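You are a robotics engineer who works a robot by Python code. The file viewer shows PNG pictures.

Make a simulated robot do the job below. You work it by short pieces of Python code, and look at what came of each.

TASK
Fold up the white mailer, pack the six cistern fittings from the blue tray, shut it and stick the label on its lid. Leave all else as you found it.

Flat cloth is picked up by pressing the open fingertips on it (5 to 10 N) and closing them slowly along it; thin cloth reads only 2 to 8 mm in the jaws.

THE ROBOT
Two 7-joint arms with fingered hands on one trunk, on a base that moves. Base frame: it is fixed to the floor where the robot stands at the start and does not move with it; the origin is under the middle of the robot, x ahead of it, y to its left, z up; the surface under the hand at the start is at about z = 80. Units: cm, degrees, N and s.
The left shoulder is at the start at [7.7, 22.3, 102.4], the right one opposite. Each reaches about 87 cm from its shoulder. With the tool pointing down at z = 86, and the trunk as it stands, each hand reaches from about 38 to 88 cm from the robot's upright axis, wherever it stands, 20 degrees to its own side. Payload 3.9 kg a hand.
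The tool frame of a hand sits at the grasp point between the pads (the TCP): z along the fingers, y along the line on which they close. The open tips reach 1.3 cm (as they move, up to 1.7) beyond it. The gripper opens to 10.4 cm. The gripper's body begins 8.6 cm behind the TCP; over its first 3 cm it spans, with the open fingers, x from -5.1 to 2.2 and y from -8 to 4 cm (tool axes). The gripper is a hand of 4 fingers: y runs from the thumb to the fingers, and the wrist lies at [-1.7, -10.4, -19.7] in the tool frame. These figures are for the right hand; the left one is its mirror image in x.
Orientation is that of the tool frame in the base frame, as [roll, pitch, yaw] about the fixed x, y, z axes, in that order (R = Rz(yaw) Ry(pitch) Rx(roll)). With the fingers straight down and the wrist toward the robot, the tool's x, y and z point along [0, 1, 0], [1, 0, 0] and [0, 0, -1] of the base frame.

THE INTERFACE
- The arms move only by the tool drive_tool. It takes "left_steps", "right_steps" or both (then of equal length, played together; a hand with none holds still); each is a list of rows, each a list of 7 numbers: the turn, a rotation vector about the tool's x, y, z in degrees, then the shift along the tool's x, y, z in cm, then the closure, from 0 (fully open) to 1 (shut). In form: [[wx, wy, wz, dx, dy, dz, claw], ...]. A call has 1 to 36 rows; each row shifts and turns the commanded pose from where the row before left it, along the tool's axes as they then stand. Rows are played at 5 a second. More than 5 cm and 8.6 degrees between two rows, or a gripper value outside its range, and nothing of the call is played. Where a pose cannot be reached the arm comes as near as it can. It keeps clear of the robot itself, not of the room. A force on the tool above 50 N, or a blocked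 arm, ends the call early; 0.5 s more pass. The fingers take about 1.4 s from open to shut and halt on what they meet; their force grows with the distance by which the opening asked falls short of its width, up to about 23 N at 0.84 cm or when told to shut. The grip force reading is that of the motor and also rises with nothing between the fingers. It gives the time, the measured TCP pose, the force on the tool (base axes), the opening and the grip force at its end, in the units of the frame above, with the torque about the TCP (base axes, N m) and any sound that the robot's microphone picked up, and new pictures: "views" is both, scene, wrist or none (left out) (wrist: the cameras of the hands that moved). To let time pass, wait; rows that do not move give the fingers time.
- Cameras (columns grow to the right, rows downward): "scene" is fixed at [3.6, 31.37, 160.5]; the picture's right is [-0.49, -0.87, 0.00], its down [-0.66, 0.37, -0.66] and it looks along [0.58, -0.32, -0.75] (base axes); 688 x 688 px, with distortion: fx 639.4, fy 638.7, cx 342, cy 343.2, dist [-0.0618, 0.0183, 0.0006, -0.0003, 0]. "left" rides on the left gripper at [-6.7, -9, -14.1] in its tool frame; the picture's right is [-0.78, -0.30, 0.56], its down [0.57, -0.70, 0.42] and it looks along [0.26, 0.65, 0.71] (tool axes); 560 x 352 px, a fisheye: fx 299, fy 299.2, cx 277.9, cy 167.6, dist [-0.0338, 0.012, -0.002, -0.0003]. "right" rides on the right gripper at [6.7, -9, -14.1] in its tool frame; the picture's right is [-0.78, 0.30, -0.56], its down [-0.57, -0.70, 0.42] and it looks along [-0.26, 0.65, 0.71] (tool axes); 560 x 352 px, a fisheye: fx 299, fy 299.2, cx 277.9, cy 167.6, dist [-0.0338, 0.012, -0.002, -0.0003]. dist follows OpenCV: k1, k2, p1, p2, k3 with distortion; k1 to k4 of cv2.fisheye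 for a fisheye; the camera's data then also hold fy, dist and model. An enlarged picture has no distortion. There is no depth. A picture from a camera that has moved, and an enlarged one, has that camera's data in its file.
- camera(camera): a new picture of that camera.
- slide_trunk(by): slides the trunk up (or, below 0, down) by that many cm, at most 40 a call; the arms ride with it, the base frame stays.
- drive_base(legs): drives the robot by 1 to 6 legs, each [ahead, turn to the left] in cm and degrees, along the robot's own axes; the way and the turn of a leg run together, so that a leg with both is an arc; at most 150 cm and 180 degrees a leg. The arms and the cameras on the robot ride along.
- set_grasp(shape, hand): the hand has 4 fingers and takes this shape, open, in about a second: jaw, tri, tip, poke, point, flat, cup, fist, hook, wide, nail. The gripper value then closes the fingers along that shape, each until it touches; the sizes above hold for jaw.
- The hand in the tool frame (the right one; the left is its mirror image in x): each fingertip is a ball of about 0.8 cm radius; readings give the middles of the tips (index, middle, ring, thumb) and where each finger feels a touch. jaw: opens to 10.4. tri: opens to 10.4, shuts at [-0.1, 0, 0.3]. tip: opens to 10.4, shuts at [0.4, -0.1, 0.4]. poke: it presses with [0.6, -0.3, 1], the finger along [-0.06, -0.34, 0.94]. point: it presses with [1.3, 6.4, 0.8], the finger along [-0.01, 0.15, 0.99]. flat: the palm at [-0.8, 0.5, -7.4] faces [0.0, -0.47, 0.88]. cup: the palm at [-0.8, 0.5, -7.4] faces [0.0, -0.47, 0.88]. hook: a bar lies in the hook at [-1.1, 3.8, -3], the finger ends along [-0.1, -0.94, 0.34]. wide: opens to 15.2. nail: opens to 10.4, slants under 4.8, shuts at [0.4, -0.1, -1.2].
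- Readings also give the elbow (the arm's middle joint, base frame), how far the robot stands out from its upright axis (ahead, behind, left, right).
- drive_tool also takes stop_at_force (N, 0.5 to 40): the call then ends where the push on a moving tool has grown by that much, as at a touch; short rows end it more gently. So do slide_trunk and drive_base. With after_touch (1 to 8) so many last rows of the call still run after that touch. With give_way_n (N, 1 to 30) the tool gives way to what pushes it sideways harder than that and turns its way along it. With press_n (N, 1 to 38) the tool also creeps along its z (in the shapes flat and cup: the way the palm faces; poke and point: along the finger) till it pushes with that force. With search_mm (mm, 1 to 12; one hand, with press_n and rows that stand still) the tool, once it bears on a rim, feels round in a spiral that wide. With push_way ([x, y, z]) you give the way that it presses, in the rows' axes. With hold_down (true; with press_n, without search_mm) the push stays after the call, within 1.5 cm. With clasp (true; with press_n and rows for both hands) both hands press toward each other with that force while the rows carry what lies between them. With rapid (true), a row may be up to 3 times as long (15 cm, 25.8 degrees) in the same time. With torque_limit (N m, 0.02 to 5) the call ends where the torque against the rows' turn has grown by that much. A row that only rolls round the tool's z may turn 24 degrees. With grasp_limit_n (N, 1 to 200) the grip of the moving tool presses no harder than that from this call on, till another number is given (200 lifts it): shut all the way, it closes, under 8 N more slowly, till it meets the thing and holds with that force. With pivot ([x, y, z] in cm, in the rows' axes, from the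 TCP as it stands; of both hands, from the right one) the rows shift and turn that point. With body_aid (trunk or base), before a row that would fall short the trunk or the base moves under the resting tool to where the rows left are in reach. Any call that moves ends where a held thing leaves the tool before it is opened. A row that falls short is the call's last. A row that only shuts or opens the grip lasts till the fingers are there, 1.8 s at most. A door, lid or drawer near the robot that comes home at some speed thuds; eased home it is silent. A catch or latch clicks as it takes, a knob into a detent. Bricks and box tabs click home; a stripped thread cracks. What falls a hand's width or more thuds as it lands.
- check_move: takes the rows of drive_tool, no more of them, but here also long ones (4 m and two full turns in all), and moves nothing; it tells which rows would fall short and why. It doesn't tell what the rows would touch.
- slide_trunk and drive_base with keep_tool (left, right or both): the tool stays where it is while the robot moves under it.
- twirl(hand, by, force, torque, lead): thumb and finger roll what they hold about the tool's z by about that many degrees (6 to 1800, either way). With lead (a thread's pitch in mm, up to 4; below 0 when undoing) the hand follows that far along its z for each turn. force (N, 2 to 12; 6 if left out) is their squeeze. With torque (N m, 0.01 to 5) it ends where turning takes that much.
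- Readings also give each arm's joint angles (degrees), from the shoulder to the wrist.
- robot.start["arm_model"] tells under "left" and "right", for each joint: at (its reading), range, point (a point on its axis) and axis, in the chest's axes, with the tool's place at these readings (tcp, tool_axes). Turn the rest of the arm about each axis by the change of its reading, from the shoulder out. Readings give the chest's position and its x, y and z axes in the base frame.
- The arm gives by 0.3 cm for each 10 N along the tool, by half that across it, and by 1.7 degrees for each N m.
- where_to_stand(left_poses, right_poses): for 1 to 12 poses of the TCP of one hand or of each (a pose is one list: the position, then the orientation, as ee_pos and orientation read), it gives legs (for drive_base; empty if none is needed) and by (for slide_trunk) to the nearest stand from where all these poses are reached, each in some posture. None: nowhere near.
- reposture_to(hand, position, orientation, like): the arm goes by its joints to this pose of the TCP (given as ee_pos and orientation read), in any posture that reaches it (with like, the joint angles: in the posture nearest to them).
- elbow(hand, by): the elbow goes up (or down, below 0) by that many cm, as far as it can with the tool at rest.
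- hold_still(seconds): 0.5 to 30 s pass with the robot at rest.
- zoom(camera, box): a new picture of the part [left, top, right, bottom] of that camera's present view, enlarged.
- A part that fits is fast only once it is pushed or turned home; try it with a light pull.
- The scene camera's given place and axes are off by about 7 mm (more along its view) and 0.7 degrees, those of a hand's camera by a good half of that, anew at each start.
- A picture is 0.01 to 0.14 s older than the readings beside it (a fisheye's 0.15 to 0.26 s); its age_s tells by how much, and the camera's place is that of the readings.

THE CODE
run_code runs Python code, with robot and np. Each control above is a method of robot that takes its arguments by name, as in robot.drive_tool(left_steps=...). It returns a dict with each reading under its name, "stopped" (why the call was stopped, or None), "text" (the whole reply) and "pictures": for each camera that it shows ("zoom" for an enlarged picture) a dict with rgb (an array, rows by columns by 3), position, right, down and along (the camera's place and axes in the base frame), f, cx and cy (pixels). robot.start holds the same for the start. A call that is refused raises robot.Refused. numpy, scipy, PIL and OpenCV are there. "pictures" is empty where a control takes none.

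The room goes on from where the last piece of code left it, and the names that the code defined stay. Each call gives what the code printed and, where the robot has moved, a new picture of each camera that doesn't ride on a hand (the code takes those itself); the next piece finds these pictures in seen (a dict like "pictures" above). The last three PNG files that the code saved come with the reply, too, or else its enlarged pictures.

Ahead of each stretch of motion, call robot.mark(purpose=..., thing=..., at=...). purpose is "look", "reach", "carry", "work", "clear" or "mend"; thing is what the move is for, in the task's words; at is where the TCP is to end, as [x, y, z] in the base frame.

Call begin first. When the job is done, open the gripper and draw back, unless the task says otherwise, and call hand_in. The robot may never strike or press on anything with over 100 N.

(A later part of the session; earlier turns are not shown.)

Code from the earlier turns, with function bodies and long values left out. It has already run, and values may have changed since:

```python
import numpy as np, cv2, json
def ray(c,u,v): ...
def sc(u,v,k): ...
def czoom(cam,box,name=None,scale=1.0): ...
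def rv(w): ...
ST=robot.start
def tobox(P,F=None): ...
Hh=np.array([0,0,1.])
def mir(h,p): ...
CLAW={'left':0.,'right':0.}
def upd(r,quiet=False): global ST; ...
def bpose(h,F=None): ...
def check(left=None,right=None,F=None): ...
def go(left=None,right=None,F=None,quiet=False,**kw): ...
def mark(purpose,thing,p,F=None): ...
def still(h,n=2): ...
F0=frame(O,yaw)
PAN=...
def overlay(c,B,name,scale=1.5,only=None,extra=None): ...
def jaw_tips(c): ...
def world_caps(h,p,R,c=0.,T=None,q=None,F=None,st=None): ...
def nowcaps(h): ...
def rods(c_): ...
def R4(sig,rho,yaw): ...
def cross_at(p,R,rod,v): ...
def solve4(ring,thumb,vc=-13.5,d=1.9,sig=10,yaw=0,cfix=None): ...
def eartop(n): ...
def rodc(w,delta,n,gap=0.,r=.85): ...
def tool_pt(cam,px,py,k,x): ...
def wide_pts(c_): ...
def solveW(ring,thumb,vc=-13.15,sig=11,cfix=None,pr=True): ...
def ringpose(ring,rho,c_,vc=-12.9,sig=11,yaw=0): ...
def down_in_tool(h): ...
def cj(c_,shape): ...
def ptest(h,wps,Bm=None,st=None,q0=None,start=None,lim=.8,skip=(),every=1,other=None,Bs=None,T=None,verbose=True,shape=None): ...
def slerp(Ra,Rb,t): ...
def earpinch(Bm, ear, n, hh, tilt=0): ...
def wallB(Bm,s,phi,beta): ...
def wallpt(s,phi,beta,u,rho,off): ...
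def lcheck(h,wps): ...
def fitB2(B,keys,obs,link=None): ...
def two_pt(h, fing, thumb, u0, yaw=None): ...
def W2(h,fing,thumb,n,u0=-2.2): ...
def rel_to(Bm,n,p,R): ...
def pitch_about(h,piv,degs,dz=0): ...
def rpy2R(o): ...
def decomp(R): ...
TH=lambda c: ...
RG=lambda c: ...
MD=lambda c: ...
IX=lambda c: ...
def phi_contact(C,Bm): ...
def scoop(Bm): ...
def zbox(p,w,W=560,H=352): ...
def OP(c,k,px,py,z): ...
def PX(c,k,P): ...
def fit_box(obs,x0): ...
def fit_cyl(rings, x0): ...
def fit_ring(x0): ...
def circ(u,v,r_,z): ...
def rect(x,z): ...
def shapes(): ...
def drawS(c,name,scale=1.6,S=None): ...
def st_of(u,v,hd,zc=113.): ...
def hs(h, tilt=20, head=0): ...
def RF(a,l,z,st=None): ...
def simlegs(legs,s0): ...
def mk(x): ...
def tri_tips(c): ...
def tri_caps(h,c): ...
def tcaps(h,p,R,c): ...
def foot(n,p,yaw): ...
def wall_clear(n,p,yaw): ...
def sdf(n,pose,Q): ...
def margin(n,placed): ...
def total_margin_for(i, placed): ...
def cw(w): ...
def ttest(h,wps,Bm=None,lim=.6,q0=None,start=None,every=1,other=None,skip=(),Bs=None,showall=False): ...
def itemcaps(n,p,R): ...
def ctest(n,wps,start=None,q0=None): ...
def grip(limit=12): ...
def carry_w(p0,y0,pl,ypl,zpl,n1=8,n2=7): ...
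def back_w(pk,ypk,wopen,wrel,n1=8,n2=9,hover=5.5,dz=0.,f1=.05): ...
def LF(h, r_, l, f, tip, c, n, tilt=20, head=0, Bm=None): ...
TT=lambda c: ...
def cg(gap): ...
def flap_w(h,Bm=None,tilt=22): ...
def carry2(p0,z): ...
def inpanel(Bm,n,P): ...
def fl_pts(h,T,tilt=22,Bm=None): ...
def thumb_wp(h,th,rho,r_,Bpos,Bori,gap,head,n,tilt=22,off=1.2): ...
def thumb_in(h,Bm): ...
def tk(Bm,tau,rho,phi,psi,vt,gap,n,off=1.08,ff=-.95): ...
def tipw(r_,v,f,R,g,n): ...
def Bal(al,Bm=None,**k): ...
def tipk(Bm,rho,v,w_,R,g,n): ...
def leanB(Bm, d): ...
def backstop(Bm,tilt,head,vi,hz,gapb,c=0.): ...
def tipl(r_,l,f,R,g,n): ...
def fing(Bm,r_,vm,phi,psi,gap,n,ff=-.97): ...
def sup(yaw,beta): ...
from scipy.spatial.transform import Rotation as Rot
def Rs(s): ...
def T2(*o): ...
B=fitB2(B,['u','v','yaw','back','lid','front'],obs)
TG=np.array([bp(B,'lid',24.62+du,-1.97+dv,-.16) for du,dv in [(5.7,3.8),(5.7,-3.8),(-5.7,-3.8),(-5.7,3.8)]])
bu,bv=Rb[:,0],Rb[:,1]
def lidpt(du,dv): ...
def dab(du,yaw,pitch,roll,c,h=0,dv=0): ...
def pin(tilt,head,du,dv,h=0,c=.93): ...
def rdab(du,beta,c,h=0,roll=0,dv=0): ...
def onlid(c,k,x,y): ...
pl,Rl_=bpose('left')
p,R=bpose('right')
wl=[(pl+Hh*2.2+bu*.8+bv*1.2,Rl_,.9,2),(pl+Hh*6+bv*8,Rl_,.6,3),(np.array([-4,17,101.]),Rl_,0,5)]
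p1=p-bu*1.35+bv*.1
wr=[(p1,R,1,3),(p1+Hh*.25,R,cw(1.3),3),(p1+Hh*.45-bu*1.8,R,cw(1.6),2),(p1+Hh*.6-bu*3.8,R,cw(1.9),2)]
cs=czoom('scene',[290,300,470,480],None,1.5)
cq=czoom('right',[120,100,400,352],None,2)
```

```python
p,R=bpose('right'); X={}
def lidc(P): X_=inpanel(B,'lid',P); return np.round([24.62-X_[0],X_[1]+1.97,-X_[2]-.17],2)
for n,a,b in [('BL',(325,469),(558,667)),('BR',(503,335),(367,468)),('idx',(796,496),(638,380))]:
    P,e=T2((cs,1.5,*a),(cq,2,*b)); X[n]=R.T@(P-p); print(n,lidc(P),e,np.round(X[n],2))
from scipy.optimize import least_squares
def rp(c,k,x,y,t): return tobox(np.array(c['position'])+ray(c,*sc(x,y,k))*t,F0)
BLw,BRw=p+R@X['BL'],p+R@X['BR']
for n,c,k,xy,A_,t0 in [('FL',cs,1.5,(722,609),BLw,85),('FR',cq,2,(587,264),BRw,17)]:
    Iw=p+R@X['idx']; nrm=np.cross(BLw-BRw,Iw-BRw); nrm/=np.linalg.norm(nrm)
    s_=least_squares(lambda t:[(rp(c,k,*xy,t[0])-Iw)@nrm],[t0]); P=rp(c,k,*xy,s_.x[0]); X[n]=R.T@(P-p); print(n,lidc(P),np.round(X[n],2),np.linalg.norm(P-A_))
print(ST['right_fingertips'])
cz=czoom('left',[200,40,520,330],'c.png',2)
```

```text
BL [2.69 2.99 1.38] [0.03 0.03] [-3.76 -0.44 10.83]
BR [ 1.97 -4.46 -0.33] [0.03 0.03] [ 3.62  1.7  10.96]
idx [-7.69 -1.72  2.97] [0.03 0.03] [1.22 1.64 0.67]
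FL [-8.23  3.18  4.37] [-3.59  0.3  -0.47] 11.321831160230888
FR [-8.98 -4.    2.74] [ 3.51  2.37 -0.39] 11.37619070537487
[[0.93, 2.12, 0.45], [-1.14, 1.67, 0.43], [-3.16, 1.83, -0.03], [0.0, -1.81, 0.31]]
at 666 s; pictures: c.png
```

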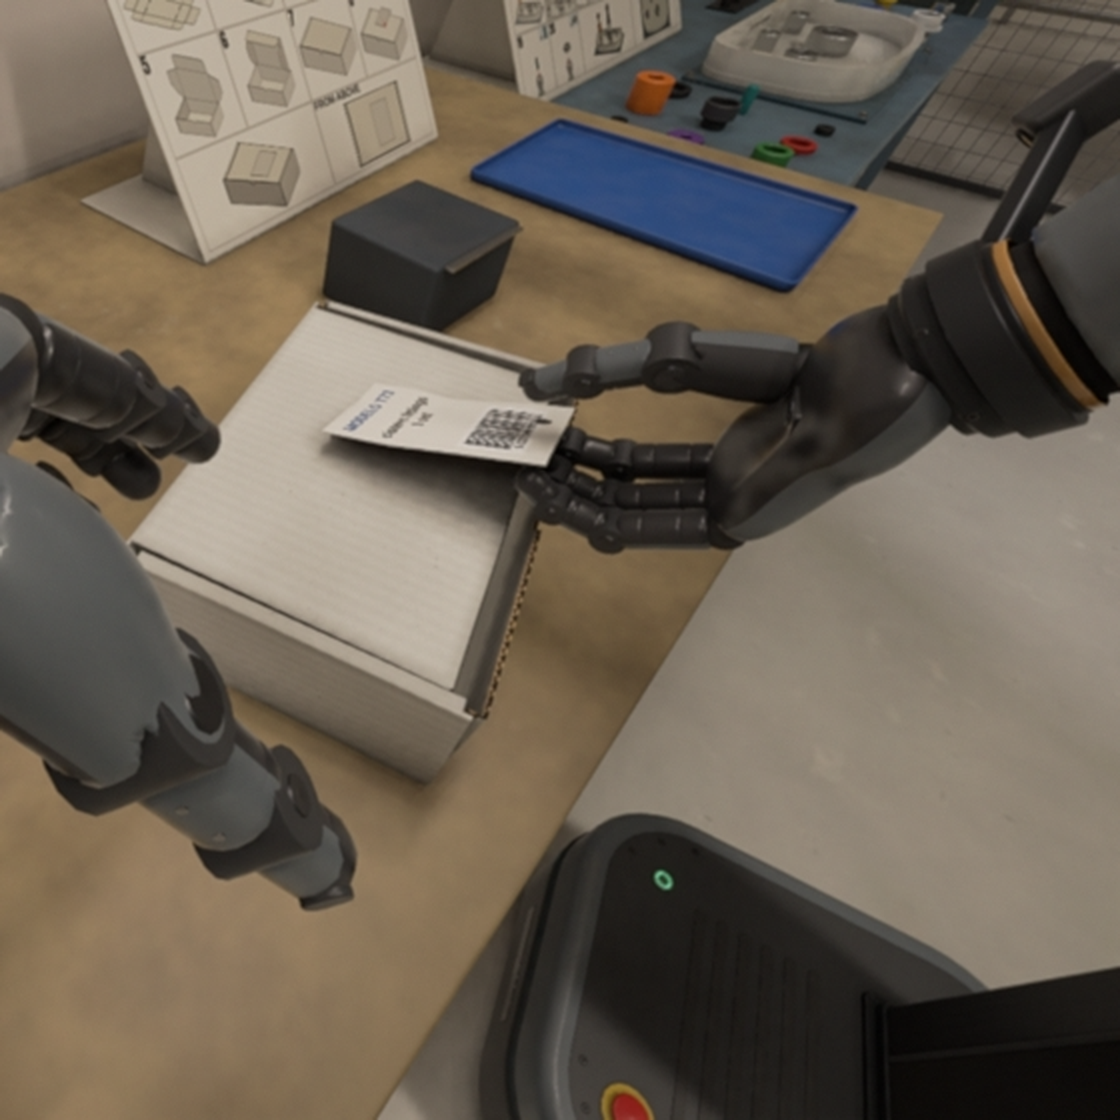

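```python
ez=(X['BL']+X['BR']-X['FL']-X['FR']); ez/=np.linalg.norm(ez); ex=(X['BR']+X['FR']-X['BL']-X['FL']); ex-=ez*(ex@ez); ex/=np.linalg.norm(ex)
Lt=np.c_[ex,np.cross(ez,ex),ez]
Ld=sup(B['yaw'],21)@rv(np.array([0,0,1.])*np.radians(3))
R2=Ld@Lt.T; print('turn',np.degrees(Rot.from_matrix(R2@R.T).as_rotvec())@np.c_[bu,bv,Hh])
p2=lidpt(-3.85,-1.5)+Hh*3.3-R2@X['idx']
for n in X: print(n,lidc(p2+Hh*1.8+R2@X[n]),lidc(p2+R2@X[n]))
cR=CLAW['right']
wr=[(p+Hh*1.5+bu*.3,slerp(R,R2,.3),cR,2),(p2+Hh*2.3-bu*.6,slerp(R,R2,.9),cR,3),(p2+Hh*1.9,R2,cR,2)]
q,P=ttest('right',wr+[(p2,R2,cR,2),(p2-bu*4.5+Hh*.3,R2,cR,3)],lim=1.2)
Cr=world_caps('right',p2,R2,cR,None,q)
pl,Rl_=bpose('left')
ppin,Rpin,dz=pin(52,-58,4.0,0,c=0.); print(np.round(dz,2),np.round(ppin,1))
T=np.array([mir('left',t) for t in jaw_tips(0)]); print([lidc(ppin+Rpin@t) for t in T])
wl=[(ppin+Hh*5+bv*8,slerp(Rl_,Rpin,.8),0,5),(ppin+Hh*4.5+bv*5,Rpin,0,2)]
q,P=ttest('left',wl+[(ppin+Hh*3,Rpin,0,2),(ppin,Rpin,0,3)],lim=1.5,other=Cr)
check(left=wl,right=wr)
```

```text
turn [-9.86509044  6.72058004  4.8828766 ]
BL [5.87 3.65 1.49] [ 5.84  3.65 -0.31]
BR [ 5.71 -4.02  1.12] [ 5.67 -4.02 -0.68]
idx [-3.75 -1.5   5.1 ] [-3.79 -1.5   3.3 ]
FL [-4.62  3.51  5.73] [-4.65  3.51  3.93]
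FR [-4.83 -3.88  5.4 ] [-4.87 -3.88  3.6 ]
rows 12 end q [ 109   35 -102  130   69  -78  -69] max dq 5
[2.62 1.15 0.   2.04] [ 1.1 -1.1 91. ]
[array([ 0.74, -2.08,  3.5 ]), array([ 2.24, -1.12,  2.  ]), array([4.02, 0.  , 0.82]), array([-4.74,  8.69,  3.02])]
7 [ 0.5  0.8 94.8] [  85   66 -102   84  -18   56  136]  | idxT/OTHER:1.2
10 [ 1.1 -1.1 91.7] [  83   62 -103   83  -17   52  134]  | ringT/lid:0.8
11 [ 1.1 -1.1 91. ] [  82   62 -102   82  -17   52  134]  | ringT/lid:0.1 midT/lid:1.3
rows 12 end q [  82   62 -102   82  -17   52  134] max dq 5
left 7 rows; max step 2.87 max turn 2.77
right 7 rows; max step 1.38 max turn 3.02
every row is in reach
left fingertips at the last pose, as now bent (base frame): [[50.3, 2.4, 96.0], [51.4, 3.8, 94.5], [52.5, 5.6, 93.3], [40.8, 9.4, 95.5]]
right fingertips at the last pose, as now bent (base frame): [[48.1, -3.4, 92.9], [47.2, -1.8, 92.6], [45.8, -0.3, 92.2], [48.6, -1.4, 95.9]]
at 666 s; pictures: scene
```

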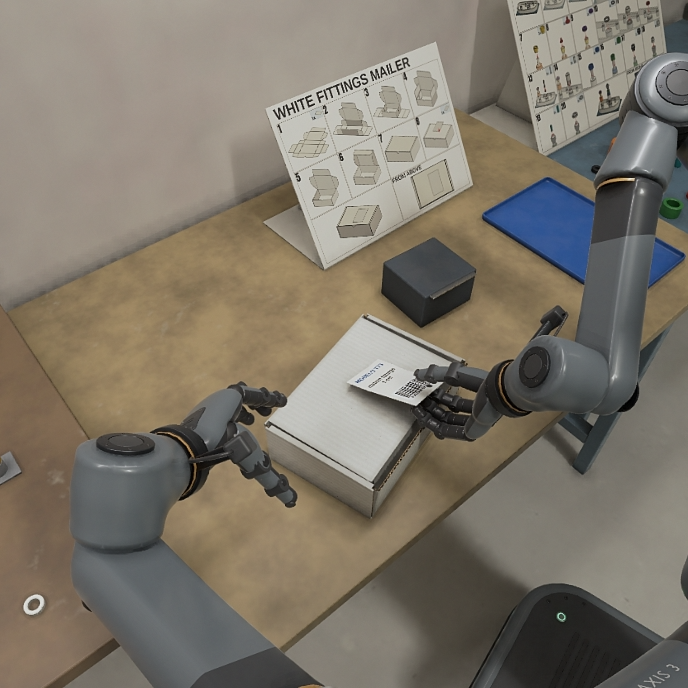

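```python
mark('mend','label',p2)
wr=[(p+Hh*1.4+bu*.3,slerp(R,R2,.3),cR,2),(p2+Hh*1.9-bu*.6,slerp(R,R2,.9),cR,3),(p2+Hh*1.5,R2,cR,2)]
r=go(left=wl,right=wr)
cs=czoom('scene',[290,300,470,480],None,1.5); cq=czoom('right',[120,100,400,352],None,2)
overlay(cs,B,'a.png',1.5,only=['lid'],extra=TG); overlay(cq,B,'b.png',2,only=['lid'],extra=TG)
```

```text
t 668.1 stopped: None
  left jaw tcp [-0.44  3.62 95.46] F [ 0.2 -0.  -0.1] w 10.29 gf 0.2 q [  97   69 -118   86   -6   56  127]
  right jaw tcp [-0.16 -5.16 93.99] F [-0.9 -0.2 -0.7] w 2.06 gf 0.1 q [ 109   36 -102  123   72  -76  -78]
  * right_touch [[0.92, 1.37, 0.36], None, None, None]
  * left joints allow a turn about the tool's z of [70.0, -40.0]
  * right joints allow a turn about the tool's z of [250.0, -80.0]
at 668 s; pictures: scene, a.png, b.png
```

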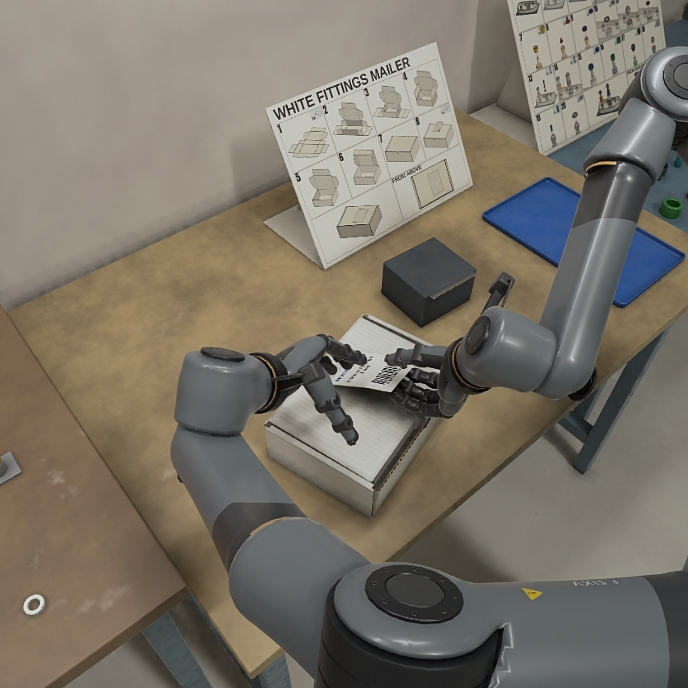

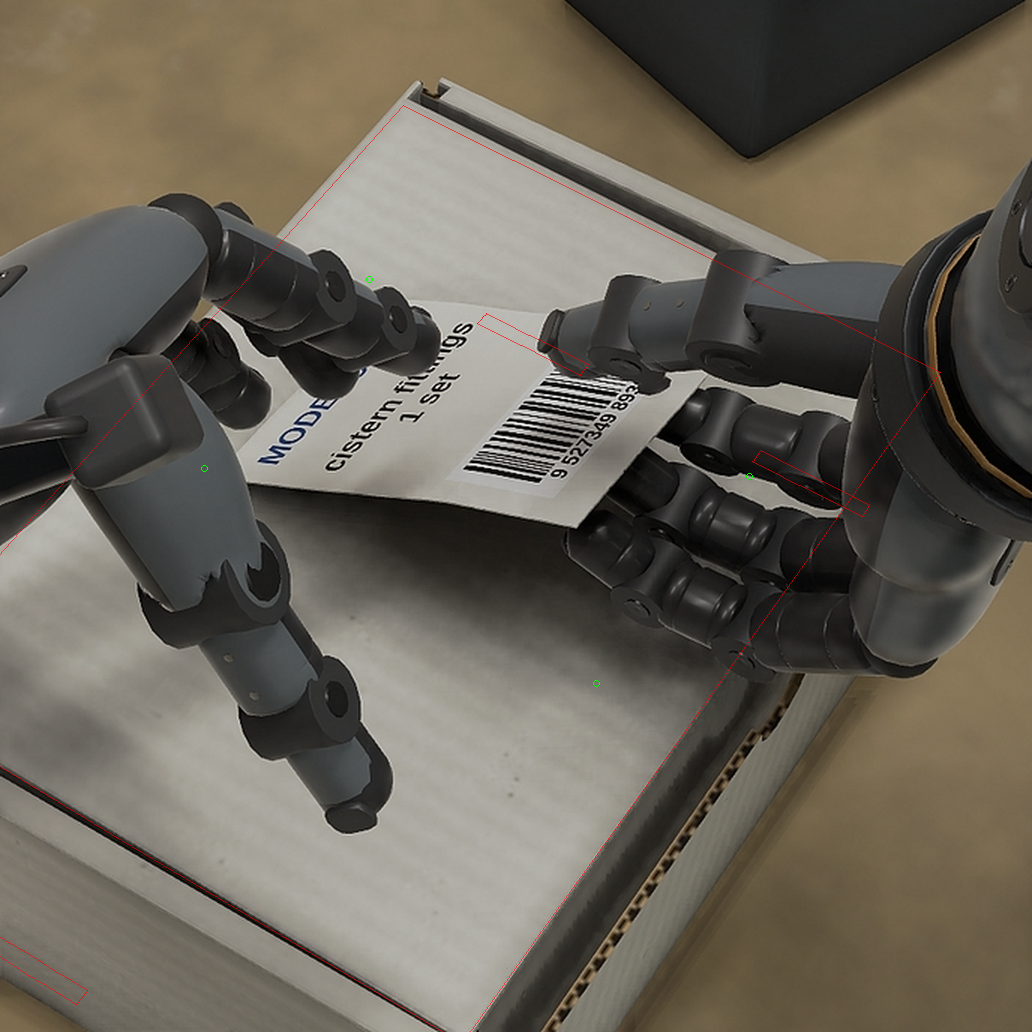

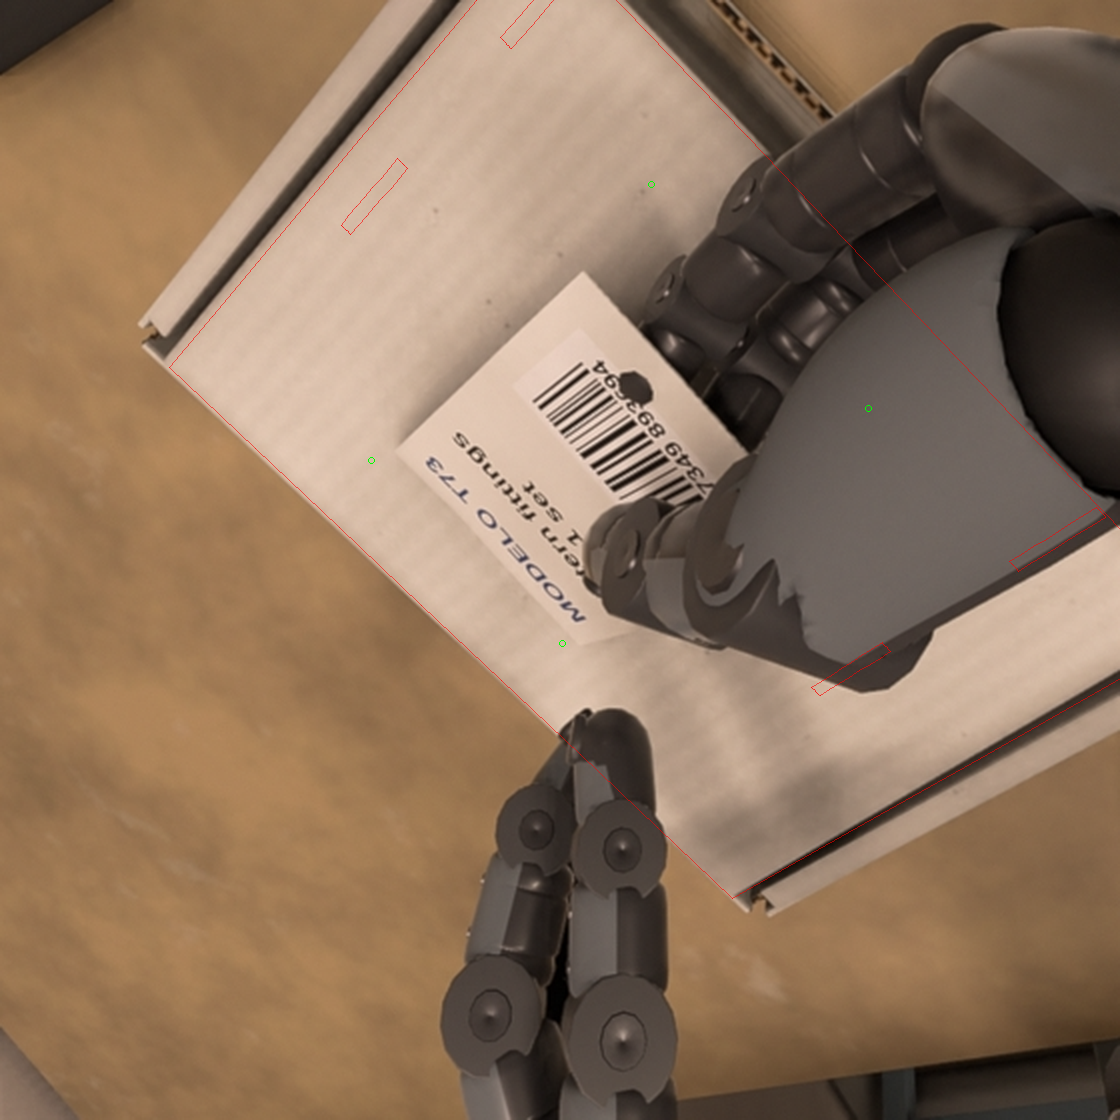

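```python
print('BR',onlid(cq,2,398,452),'BL',onlid(cq,2,580,646),'lid corner',onlid(cq,2,170,366))
cz=czoom('left',[160,80,400,320],'c.png',2); overlay(cz,B,'c.png',2,only=['lid'],extra=TG)
```

```text
BR [ 4.84 -3.46] BL [5.32 4.16] lid corner [ 8.13 -9.71]
at 668 s; pictures: c.png
```

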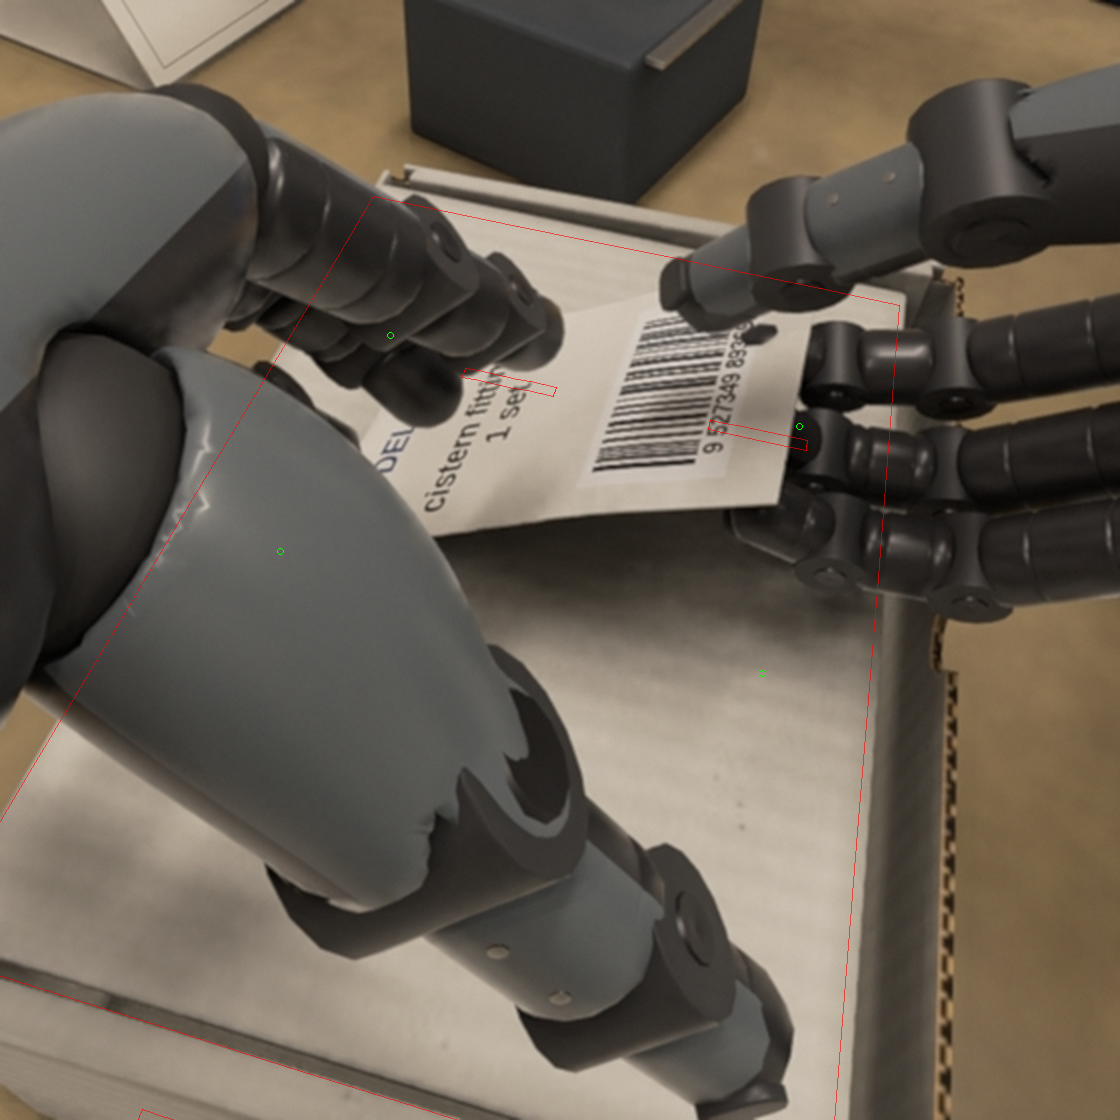

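```python
p3=p2-Hh*.4-bv*.25
ppin,Rpin,dz=pin(52,-58,4.1,0,c=0.)
wr=[(p3,R2,cR,4)]
wl=[(ppin+Hh*3.6+bv*1.5,Rpin,0,3),(ppin+Hh*1.6,Rpin,0,2)]
mark('work','label',ppin)
r=go(left=wl,right=wr)
cs=czoom('scene',[290,300,470,480],None,1.5); cq=czoom('right',[120,100,400,352],None,2)
overlay(cs,B,'a.png',1.5,only=['lid'],extra=TG); overlay(cq,B,'b.png',2,only=['lid'],extra=TG)
```

```text
t 669.7 stopped: None
  left jaw tcp [ 1.07 -1.24 92.69] F [ 0.1  0.1 -0.3] w 10.29 gf 0.0 q [  95   62 -118   86   -3   50  127]
  right jaw tcp [ 1.000e-02 -5.660e+00  9.231e+01] F [-0.8  0.   0.5] w 2.04 gf 0.0 q [ 108   36 -104  123   69  -74  -76]
  * right_touch [[0.9, 1.28, 0.32], None, None, None]
  * left joints allow a turn about the tool's z of [80.0, -40.0]
  * right joints allow a turn about the tool's z of [250.0, -80.0]
at 670 s; pictures: scene, a.png, b.png
```

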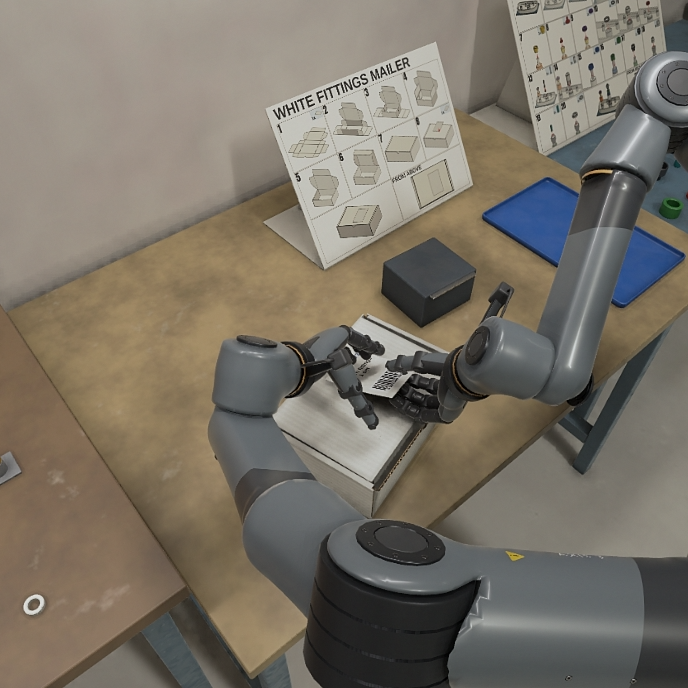

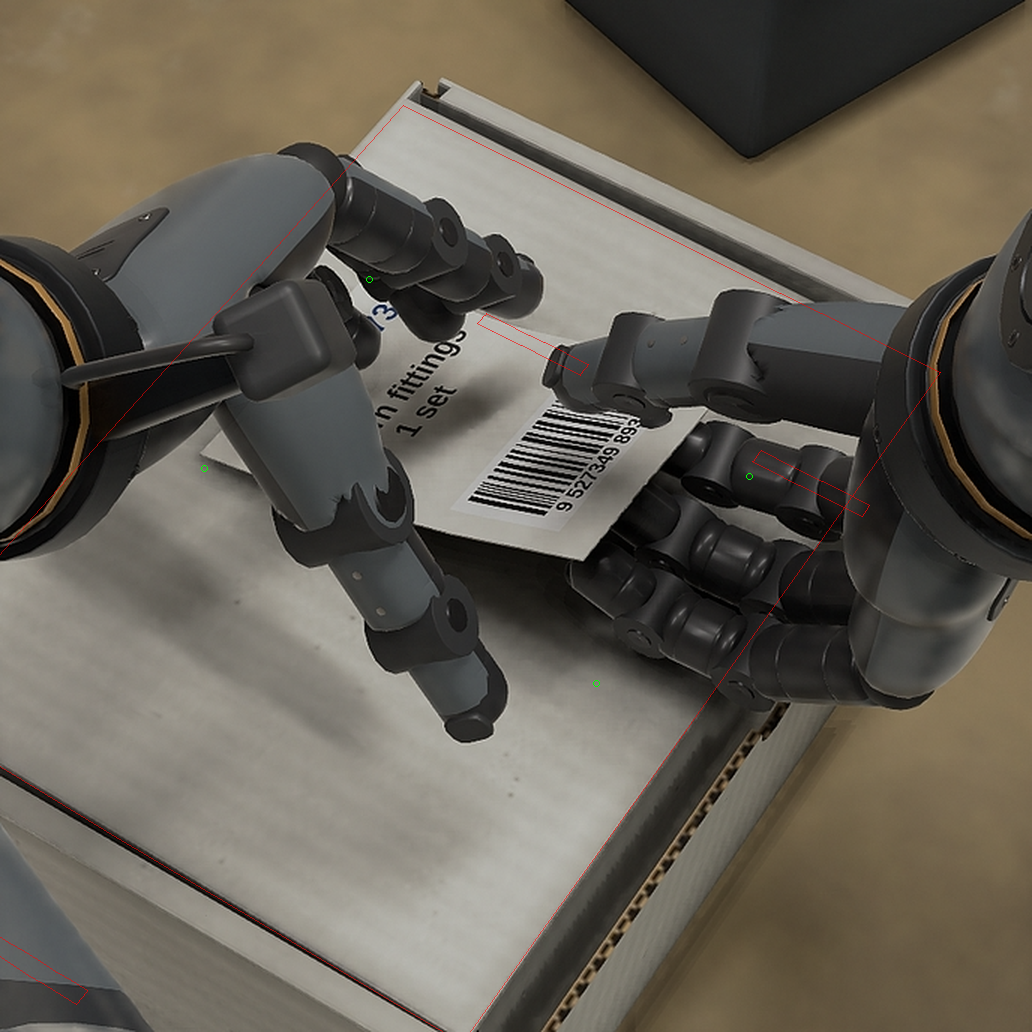

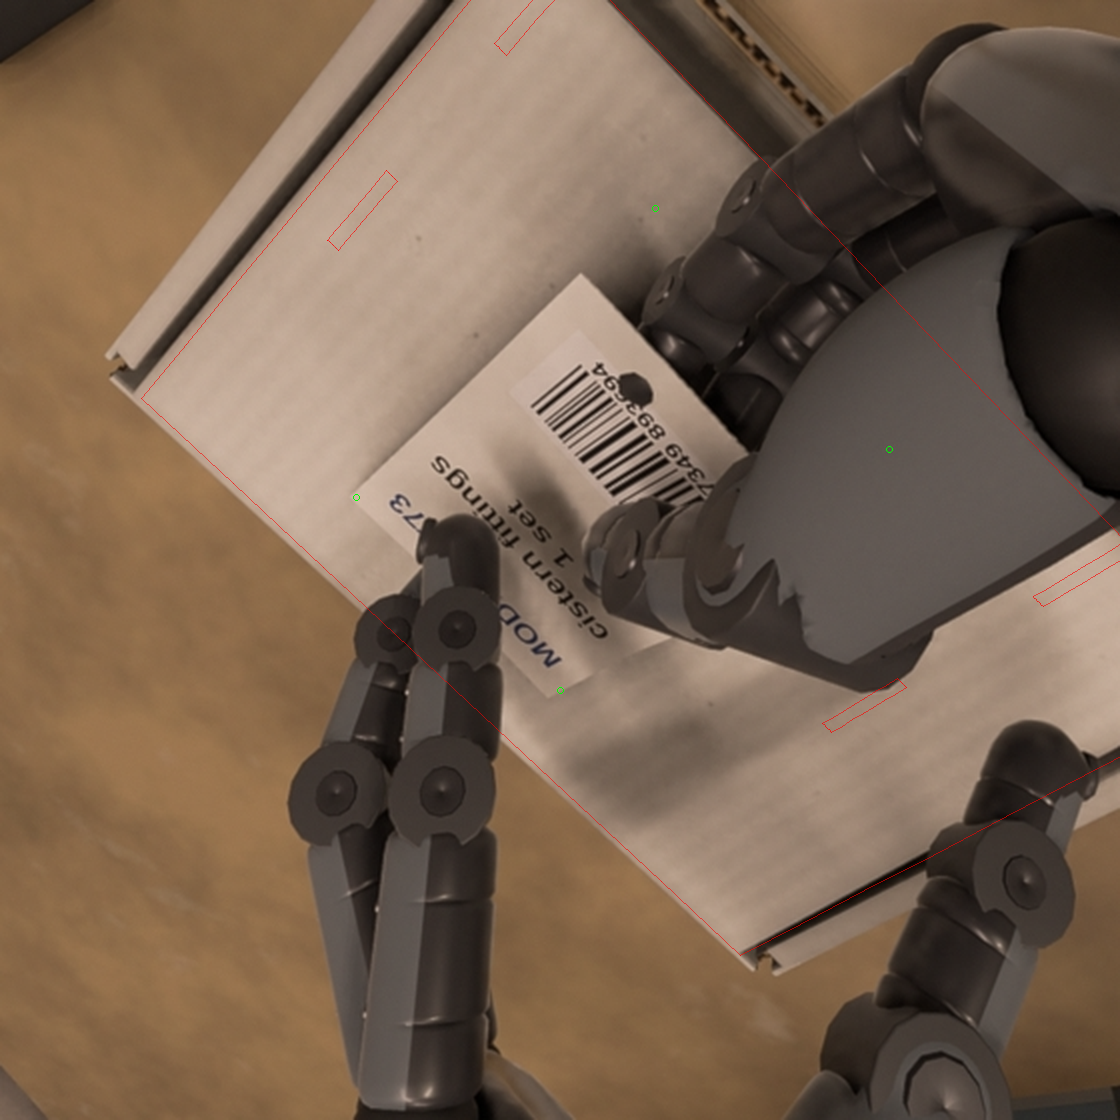

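```python
r=go(left=[(ppin+Hh*.2,Rpin,0,3)])
r=robot.drive_tool(left_steps=still('left',7),press_n=12,push_way=down_in_tool('left'),hold_down=True); upd(r)
cs=czoom('scene',[290,300,470,480],None,1.5); cq=czoom('right',[120,100,400,352],None,2)
overlay(cs,B,'a.png',1.5,only=['lid'],extra=TG); overlay(cq,B,'b.png',2,only=['lid'],extra=TG)
pl,Rl_=bpose('left'); print([lidc(pl+Rl_@np.array(t)) for t in ST['left_fingertips']])
```

```text
t 670.7 stopped: None
  left jaw tcp [ 1.35 -0.99 91.05] F [-0.2 -0.3 -0.5] w 10.29 gf 0.1 q [  93   61 -118   85   -3   49  125]
  right jaw tcp [ 1.00e-02 -5.66e+00  9.23e+01] F [ 0.9 -0.7  0.4] w 2.0 gf 0.0 q [ 108   36 -104  123   69  -74  -76]
  * right_touch [[0.96, 1.17, 0.4], None, None, None]
  * left joints allow a turn about the tool's z of [70.0, -40.0]
t 672.3 stopped: None
  left jaw tcp [ 1.34 -1.05 90.75] F [-3.   1.  10.8] w 10.29 gf 0.1 q [  91   61 -117   85   -2   49  123]
  right jaw tcp [-9.000e-02 -5.550e+00  9.227e+01] F [ 1.  -0.7 -0.5] w 2.0 gf 0.1 q [ 108   36 -104  123   69  -74  -76]
  * left_mean force [-2.25, 0.17, 9.49]
  * left_still pressing with 12
  * left_touch [None, None, [3.94, 6.39, 0.68], None]
  * right_mean force [1.1, 0.55, -0.85]
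  * right_touch [[0.94, 1.19, 0.58], None, None, None]
  * left joints allow a turn about the tool's z of [70.0, -40.0]
[array([ 0.73, -1.72,  3.38]), array([ 2.5 , -1.05,  1.95]), array([4.28, 0.  , 0.81]), array([-4.49,  8.68,  2.62])]
at 672 s; pictures: scene, a.png, b.png
```

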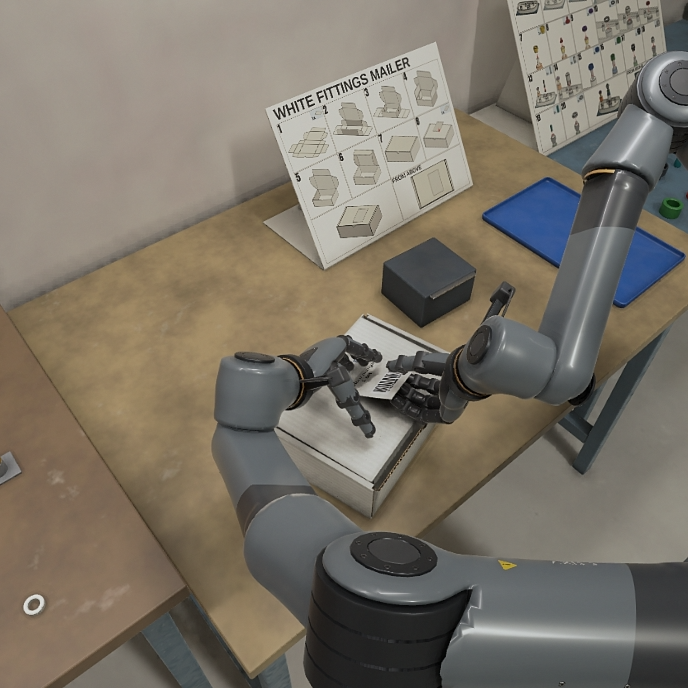

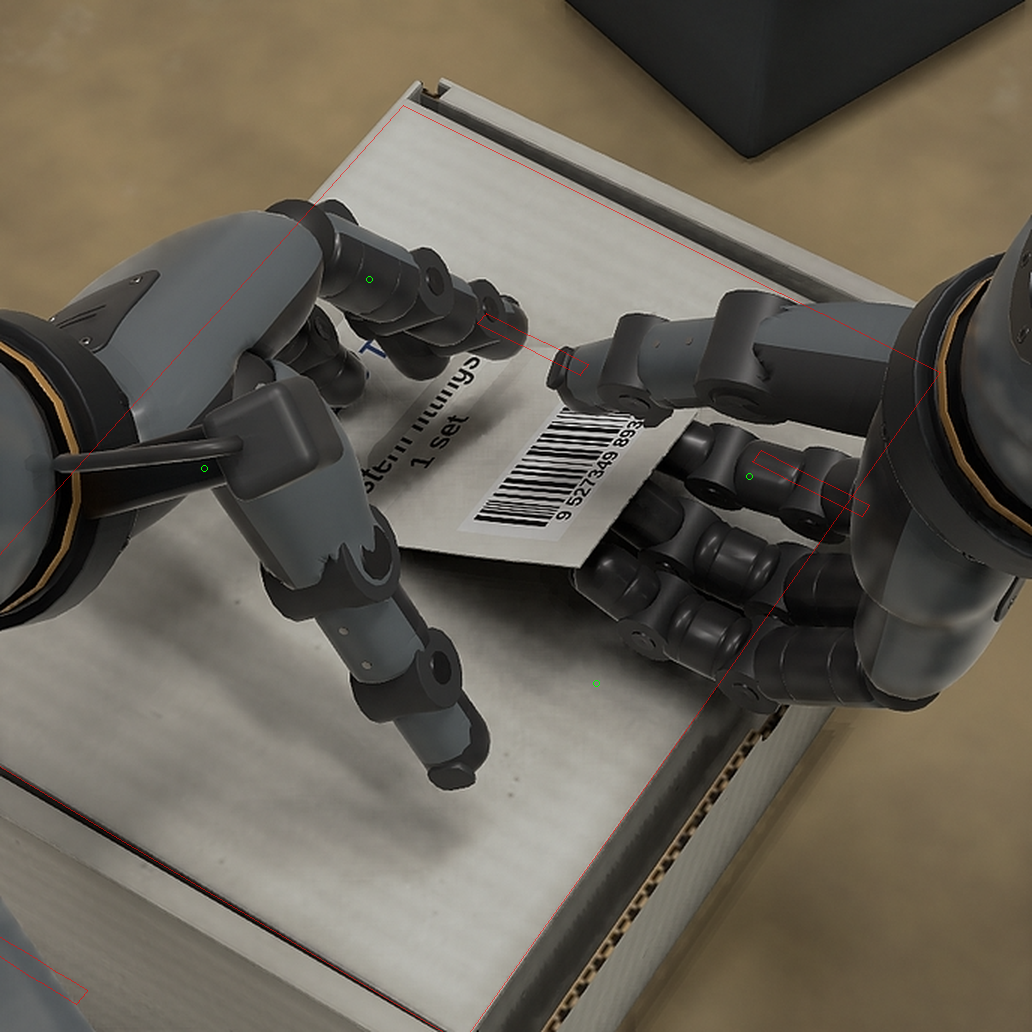

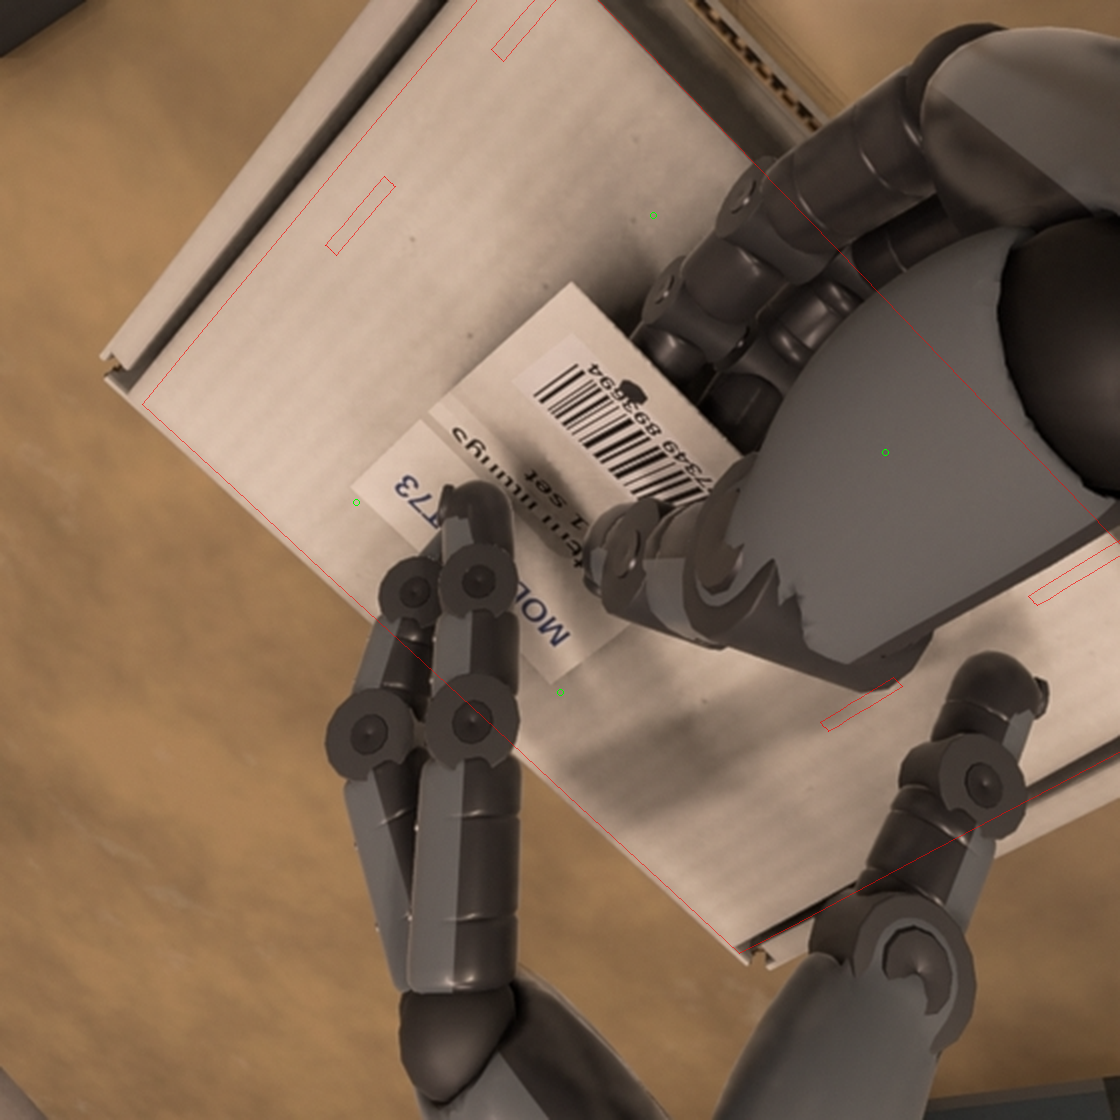

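```python
p,R=bpose('right')
wr=[(p-bu*1.5-Hh*.15,R,cR,5),(p-bu*4.3,R,cR,6)]
mark('clear','label',wr[-1][0])
r=go(right=wr,stop_at_force=7)
cs=czoom('scene',[290,300,470,480],None,1.5); cq=czoom('right',[120,100,400,352],None,2)
overlay(cs,B,'a.png',1.5,only=['lid'],extra=TG); overlay(cq,B,'b.png',2,only=['lid'],extra=TG)
```

```text
t 673.8 stopped: stopped in row 5 (right hand): the force on the tool changed by as much as was asked; the commanded pose now lies on the row's line, as far along as the tool got
  left jaw tcp [ 1.33 -1.08 90.73] F [-2.6 -0.8 10.6] w 10.29 gf 0.1 q [  91   61 -117   85   -2   49  123]
  right jaw tcp [-0.57 -5.72 92.13] F [ 0.6 -1.1  0.7] w 2.04 gf 0.1 q [ 108   36 -104  124   68  -74  -75]
  * left_still pressing with 12
  * left_touch [None, None, [3.94, 6.67, 0.65], None]
  * right_touch [[0.93, 0.94, 0.56], None, None, None]
  * right joints allow a turn about the tool's z of [250.0, -80.0]
  * stopped in row 5 (right hand) the force on the tool changed by as much as was asked; the commanded pose now lies on the row's line, as far along as the tool got
at 674 s; pictures: scene, a.png, b.png
```

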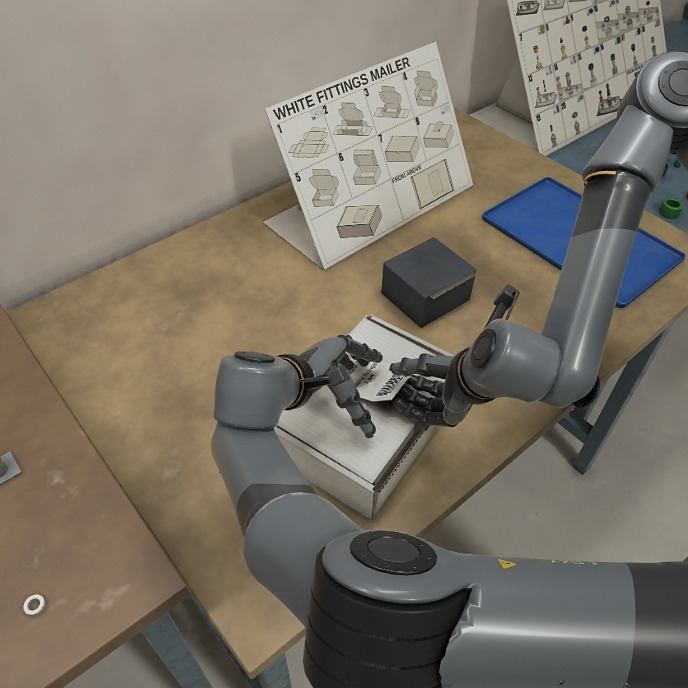

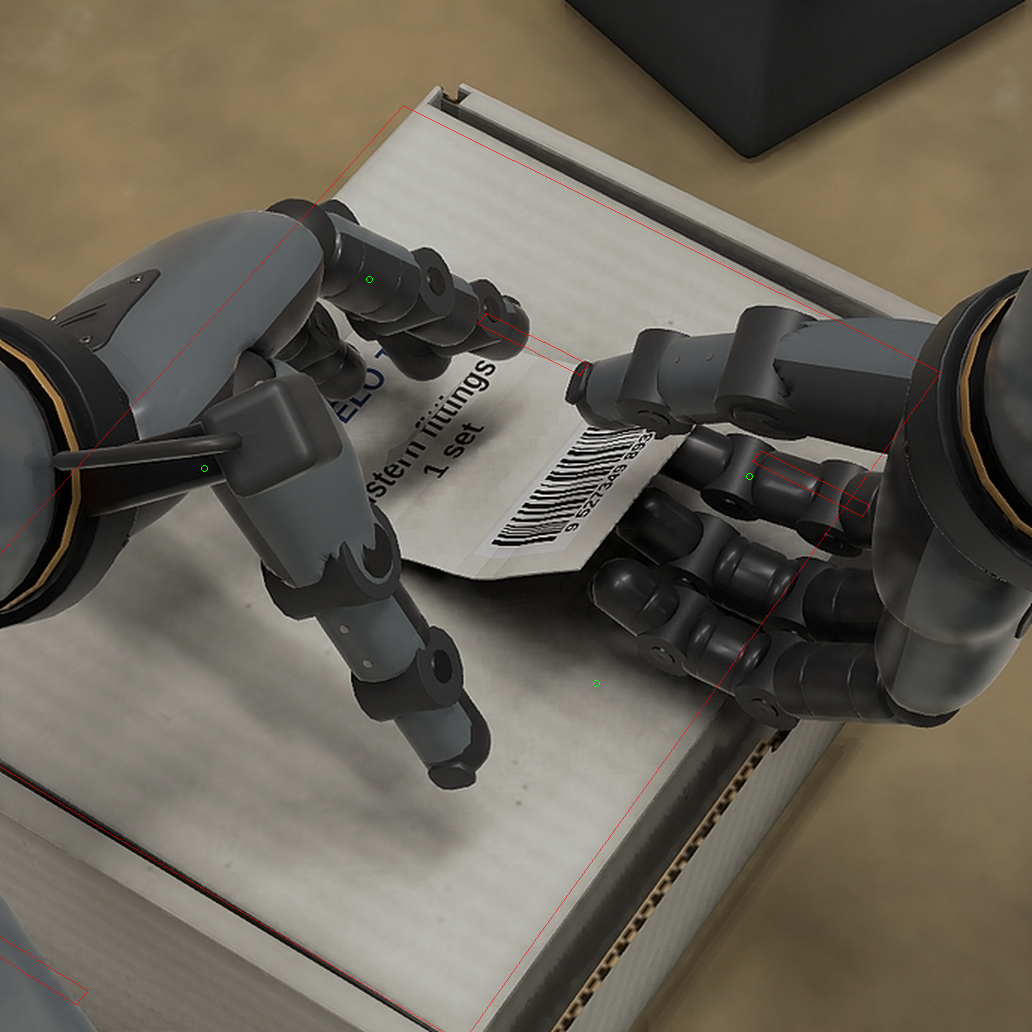

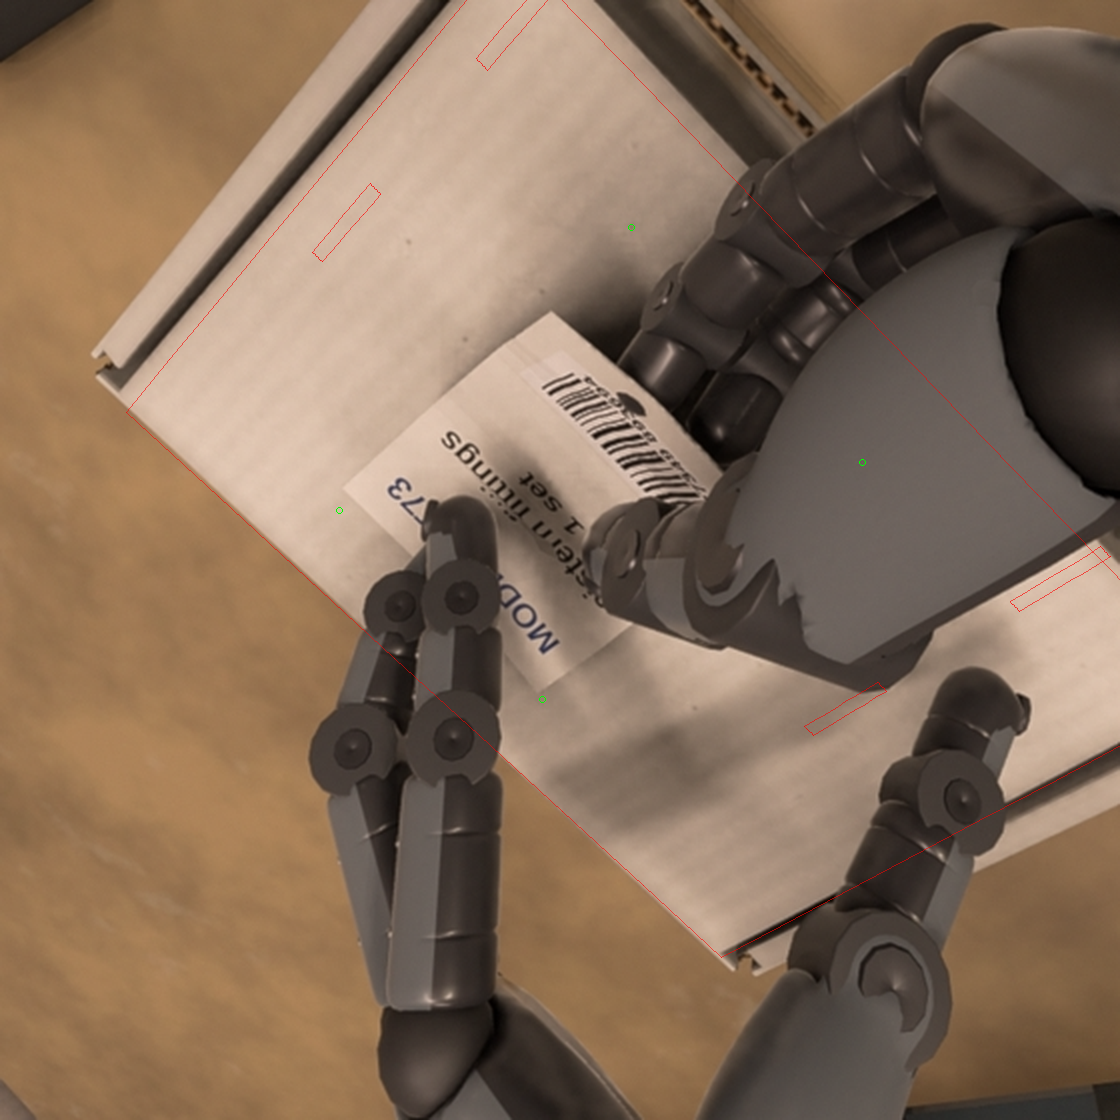

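```python
cq=czoom('right',[230,160,330,250],'b.png',2)
cs2=czoom('scene',[370,350,430,410],'a.png',1.5)
cz=czoom('left',[250,100,400,250],'c.png',2)
print(ST['right_fingertips'],ST['right_touch'])
p,R=bpose('right'); print([lidc(p+R@np.array(t)) for t in ST['right_fingertips']])
```

```text
[[0.79, 1.59, 0.26], [-1.14, 1.67, 0.43], [-3.16, 1.83, -0.03], [0.0, -1.81, 0.31]] [[0.93, 0.94, 0.56], None, None, None]
[array([-4.71, -1.42,  2.96]), array([-4.75,  0.44,  2.41]), array([-5.4 ,  2.38,  2.05]), array([-3.29,  0.11,  5.76])]
at 674 s; pictures: b.png, a.png, c.png
```

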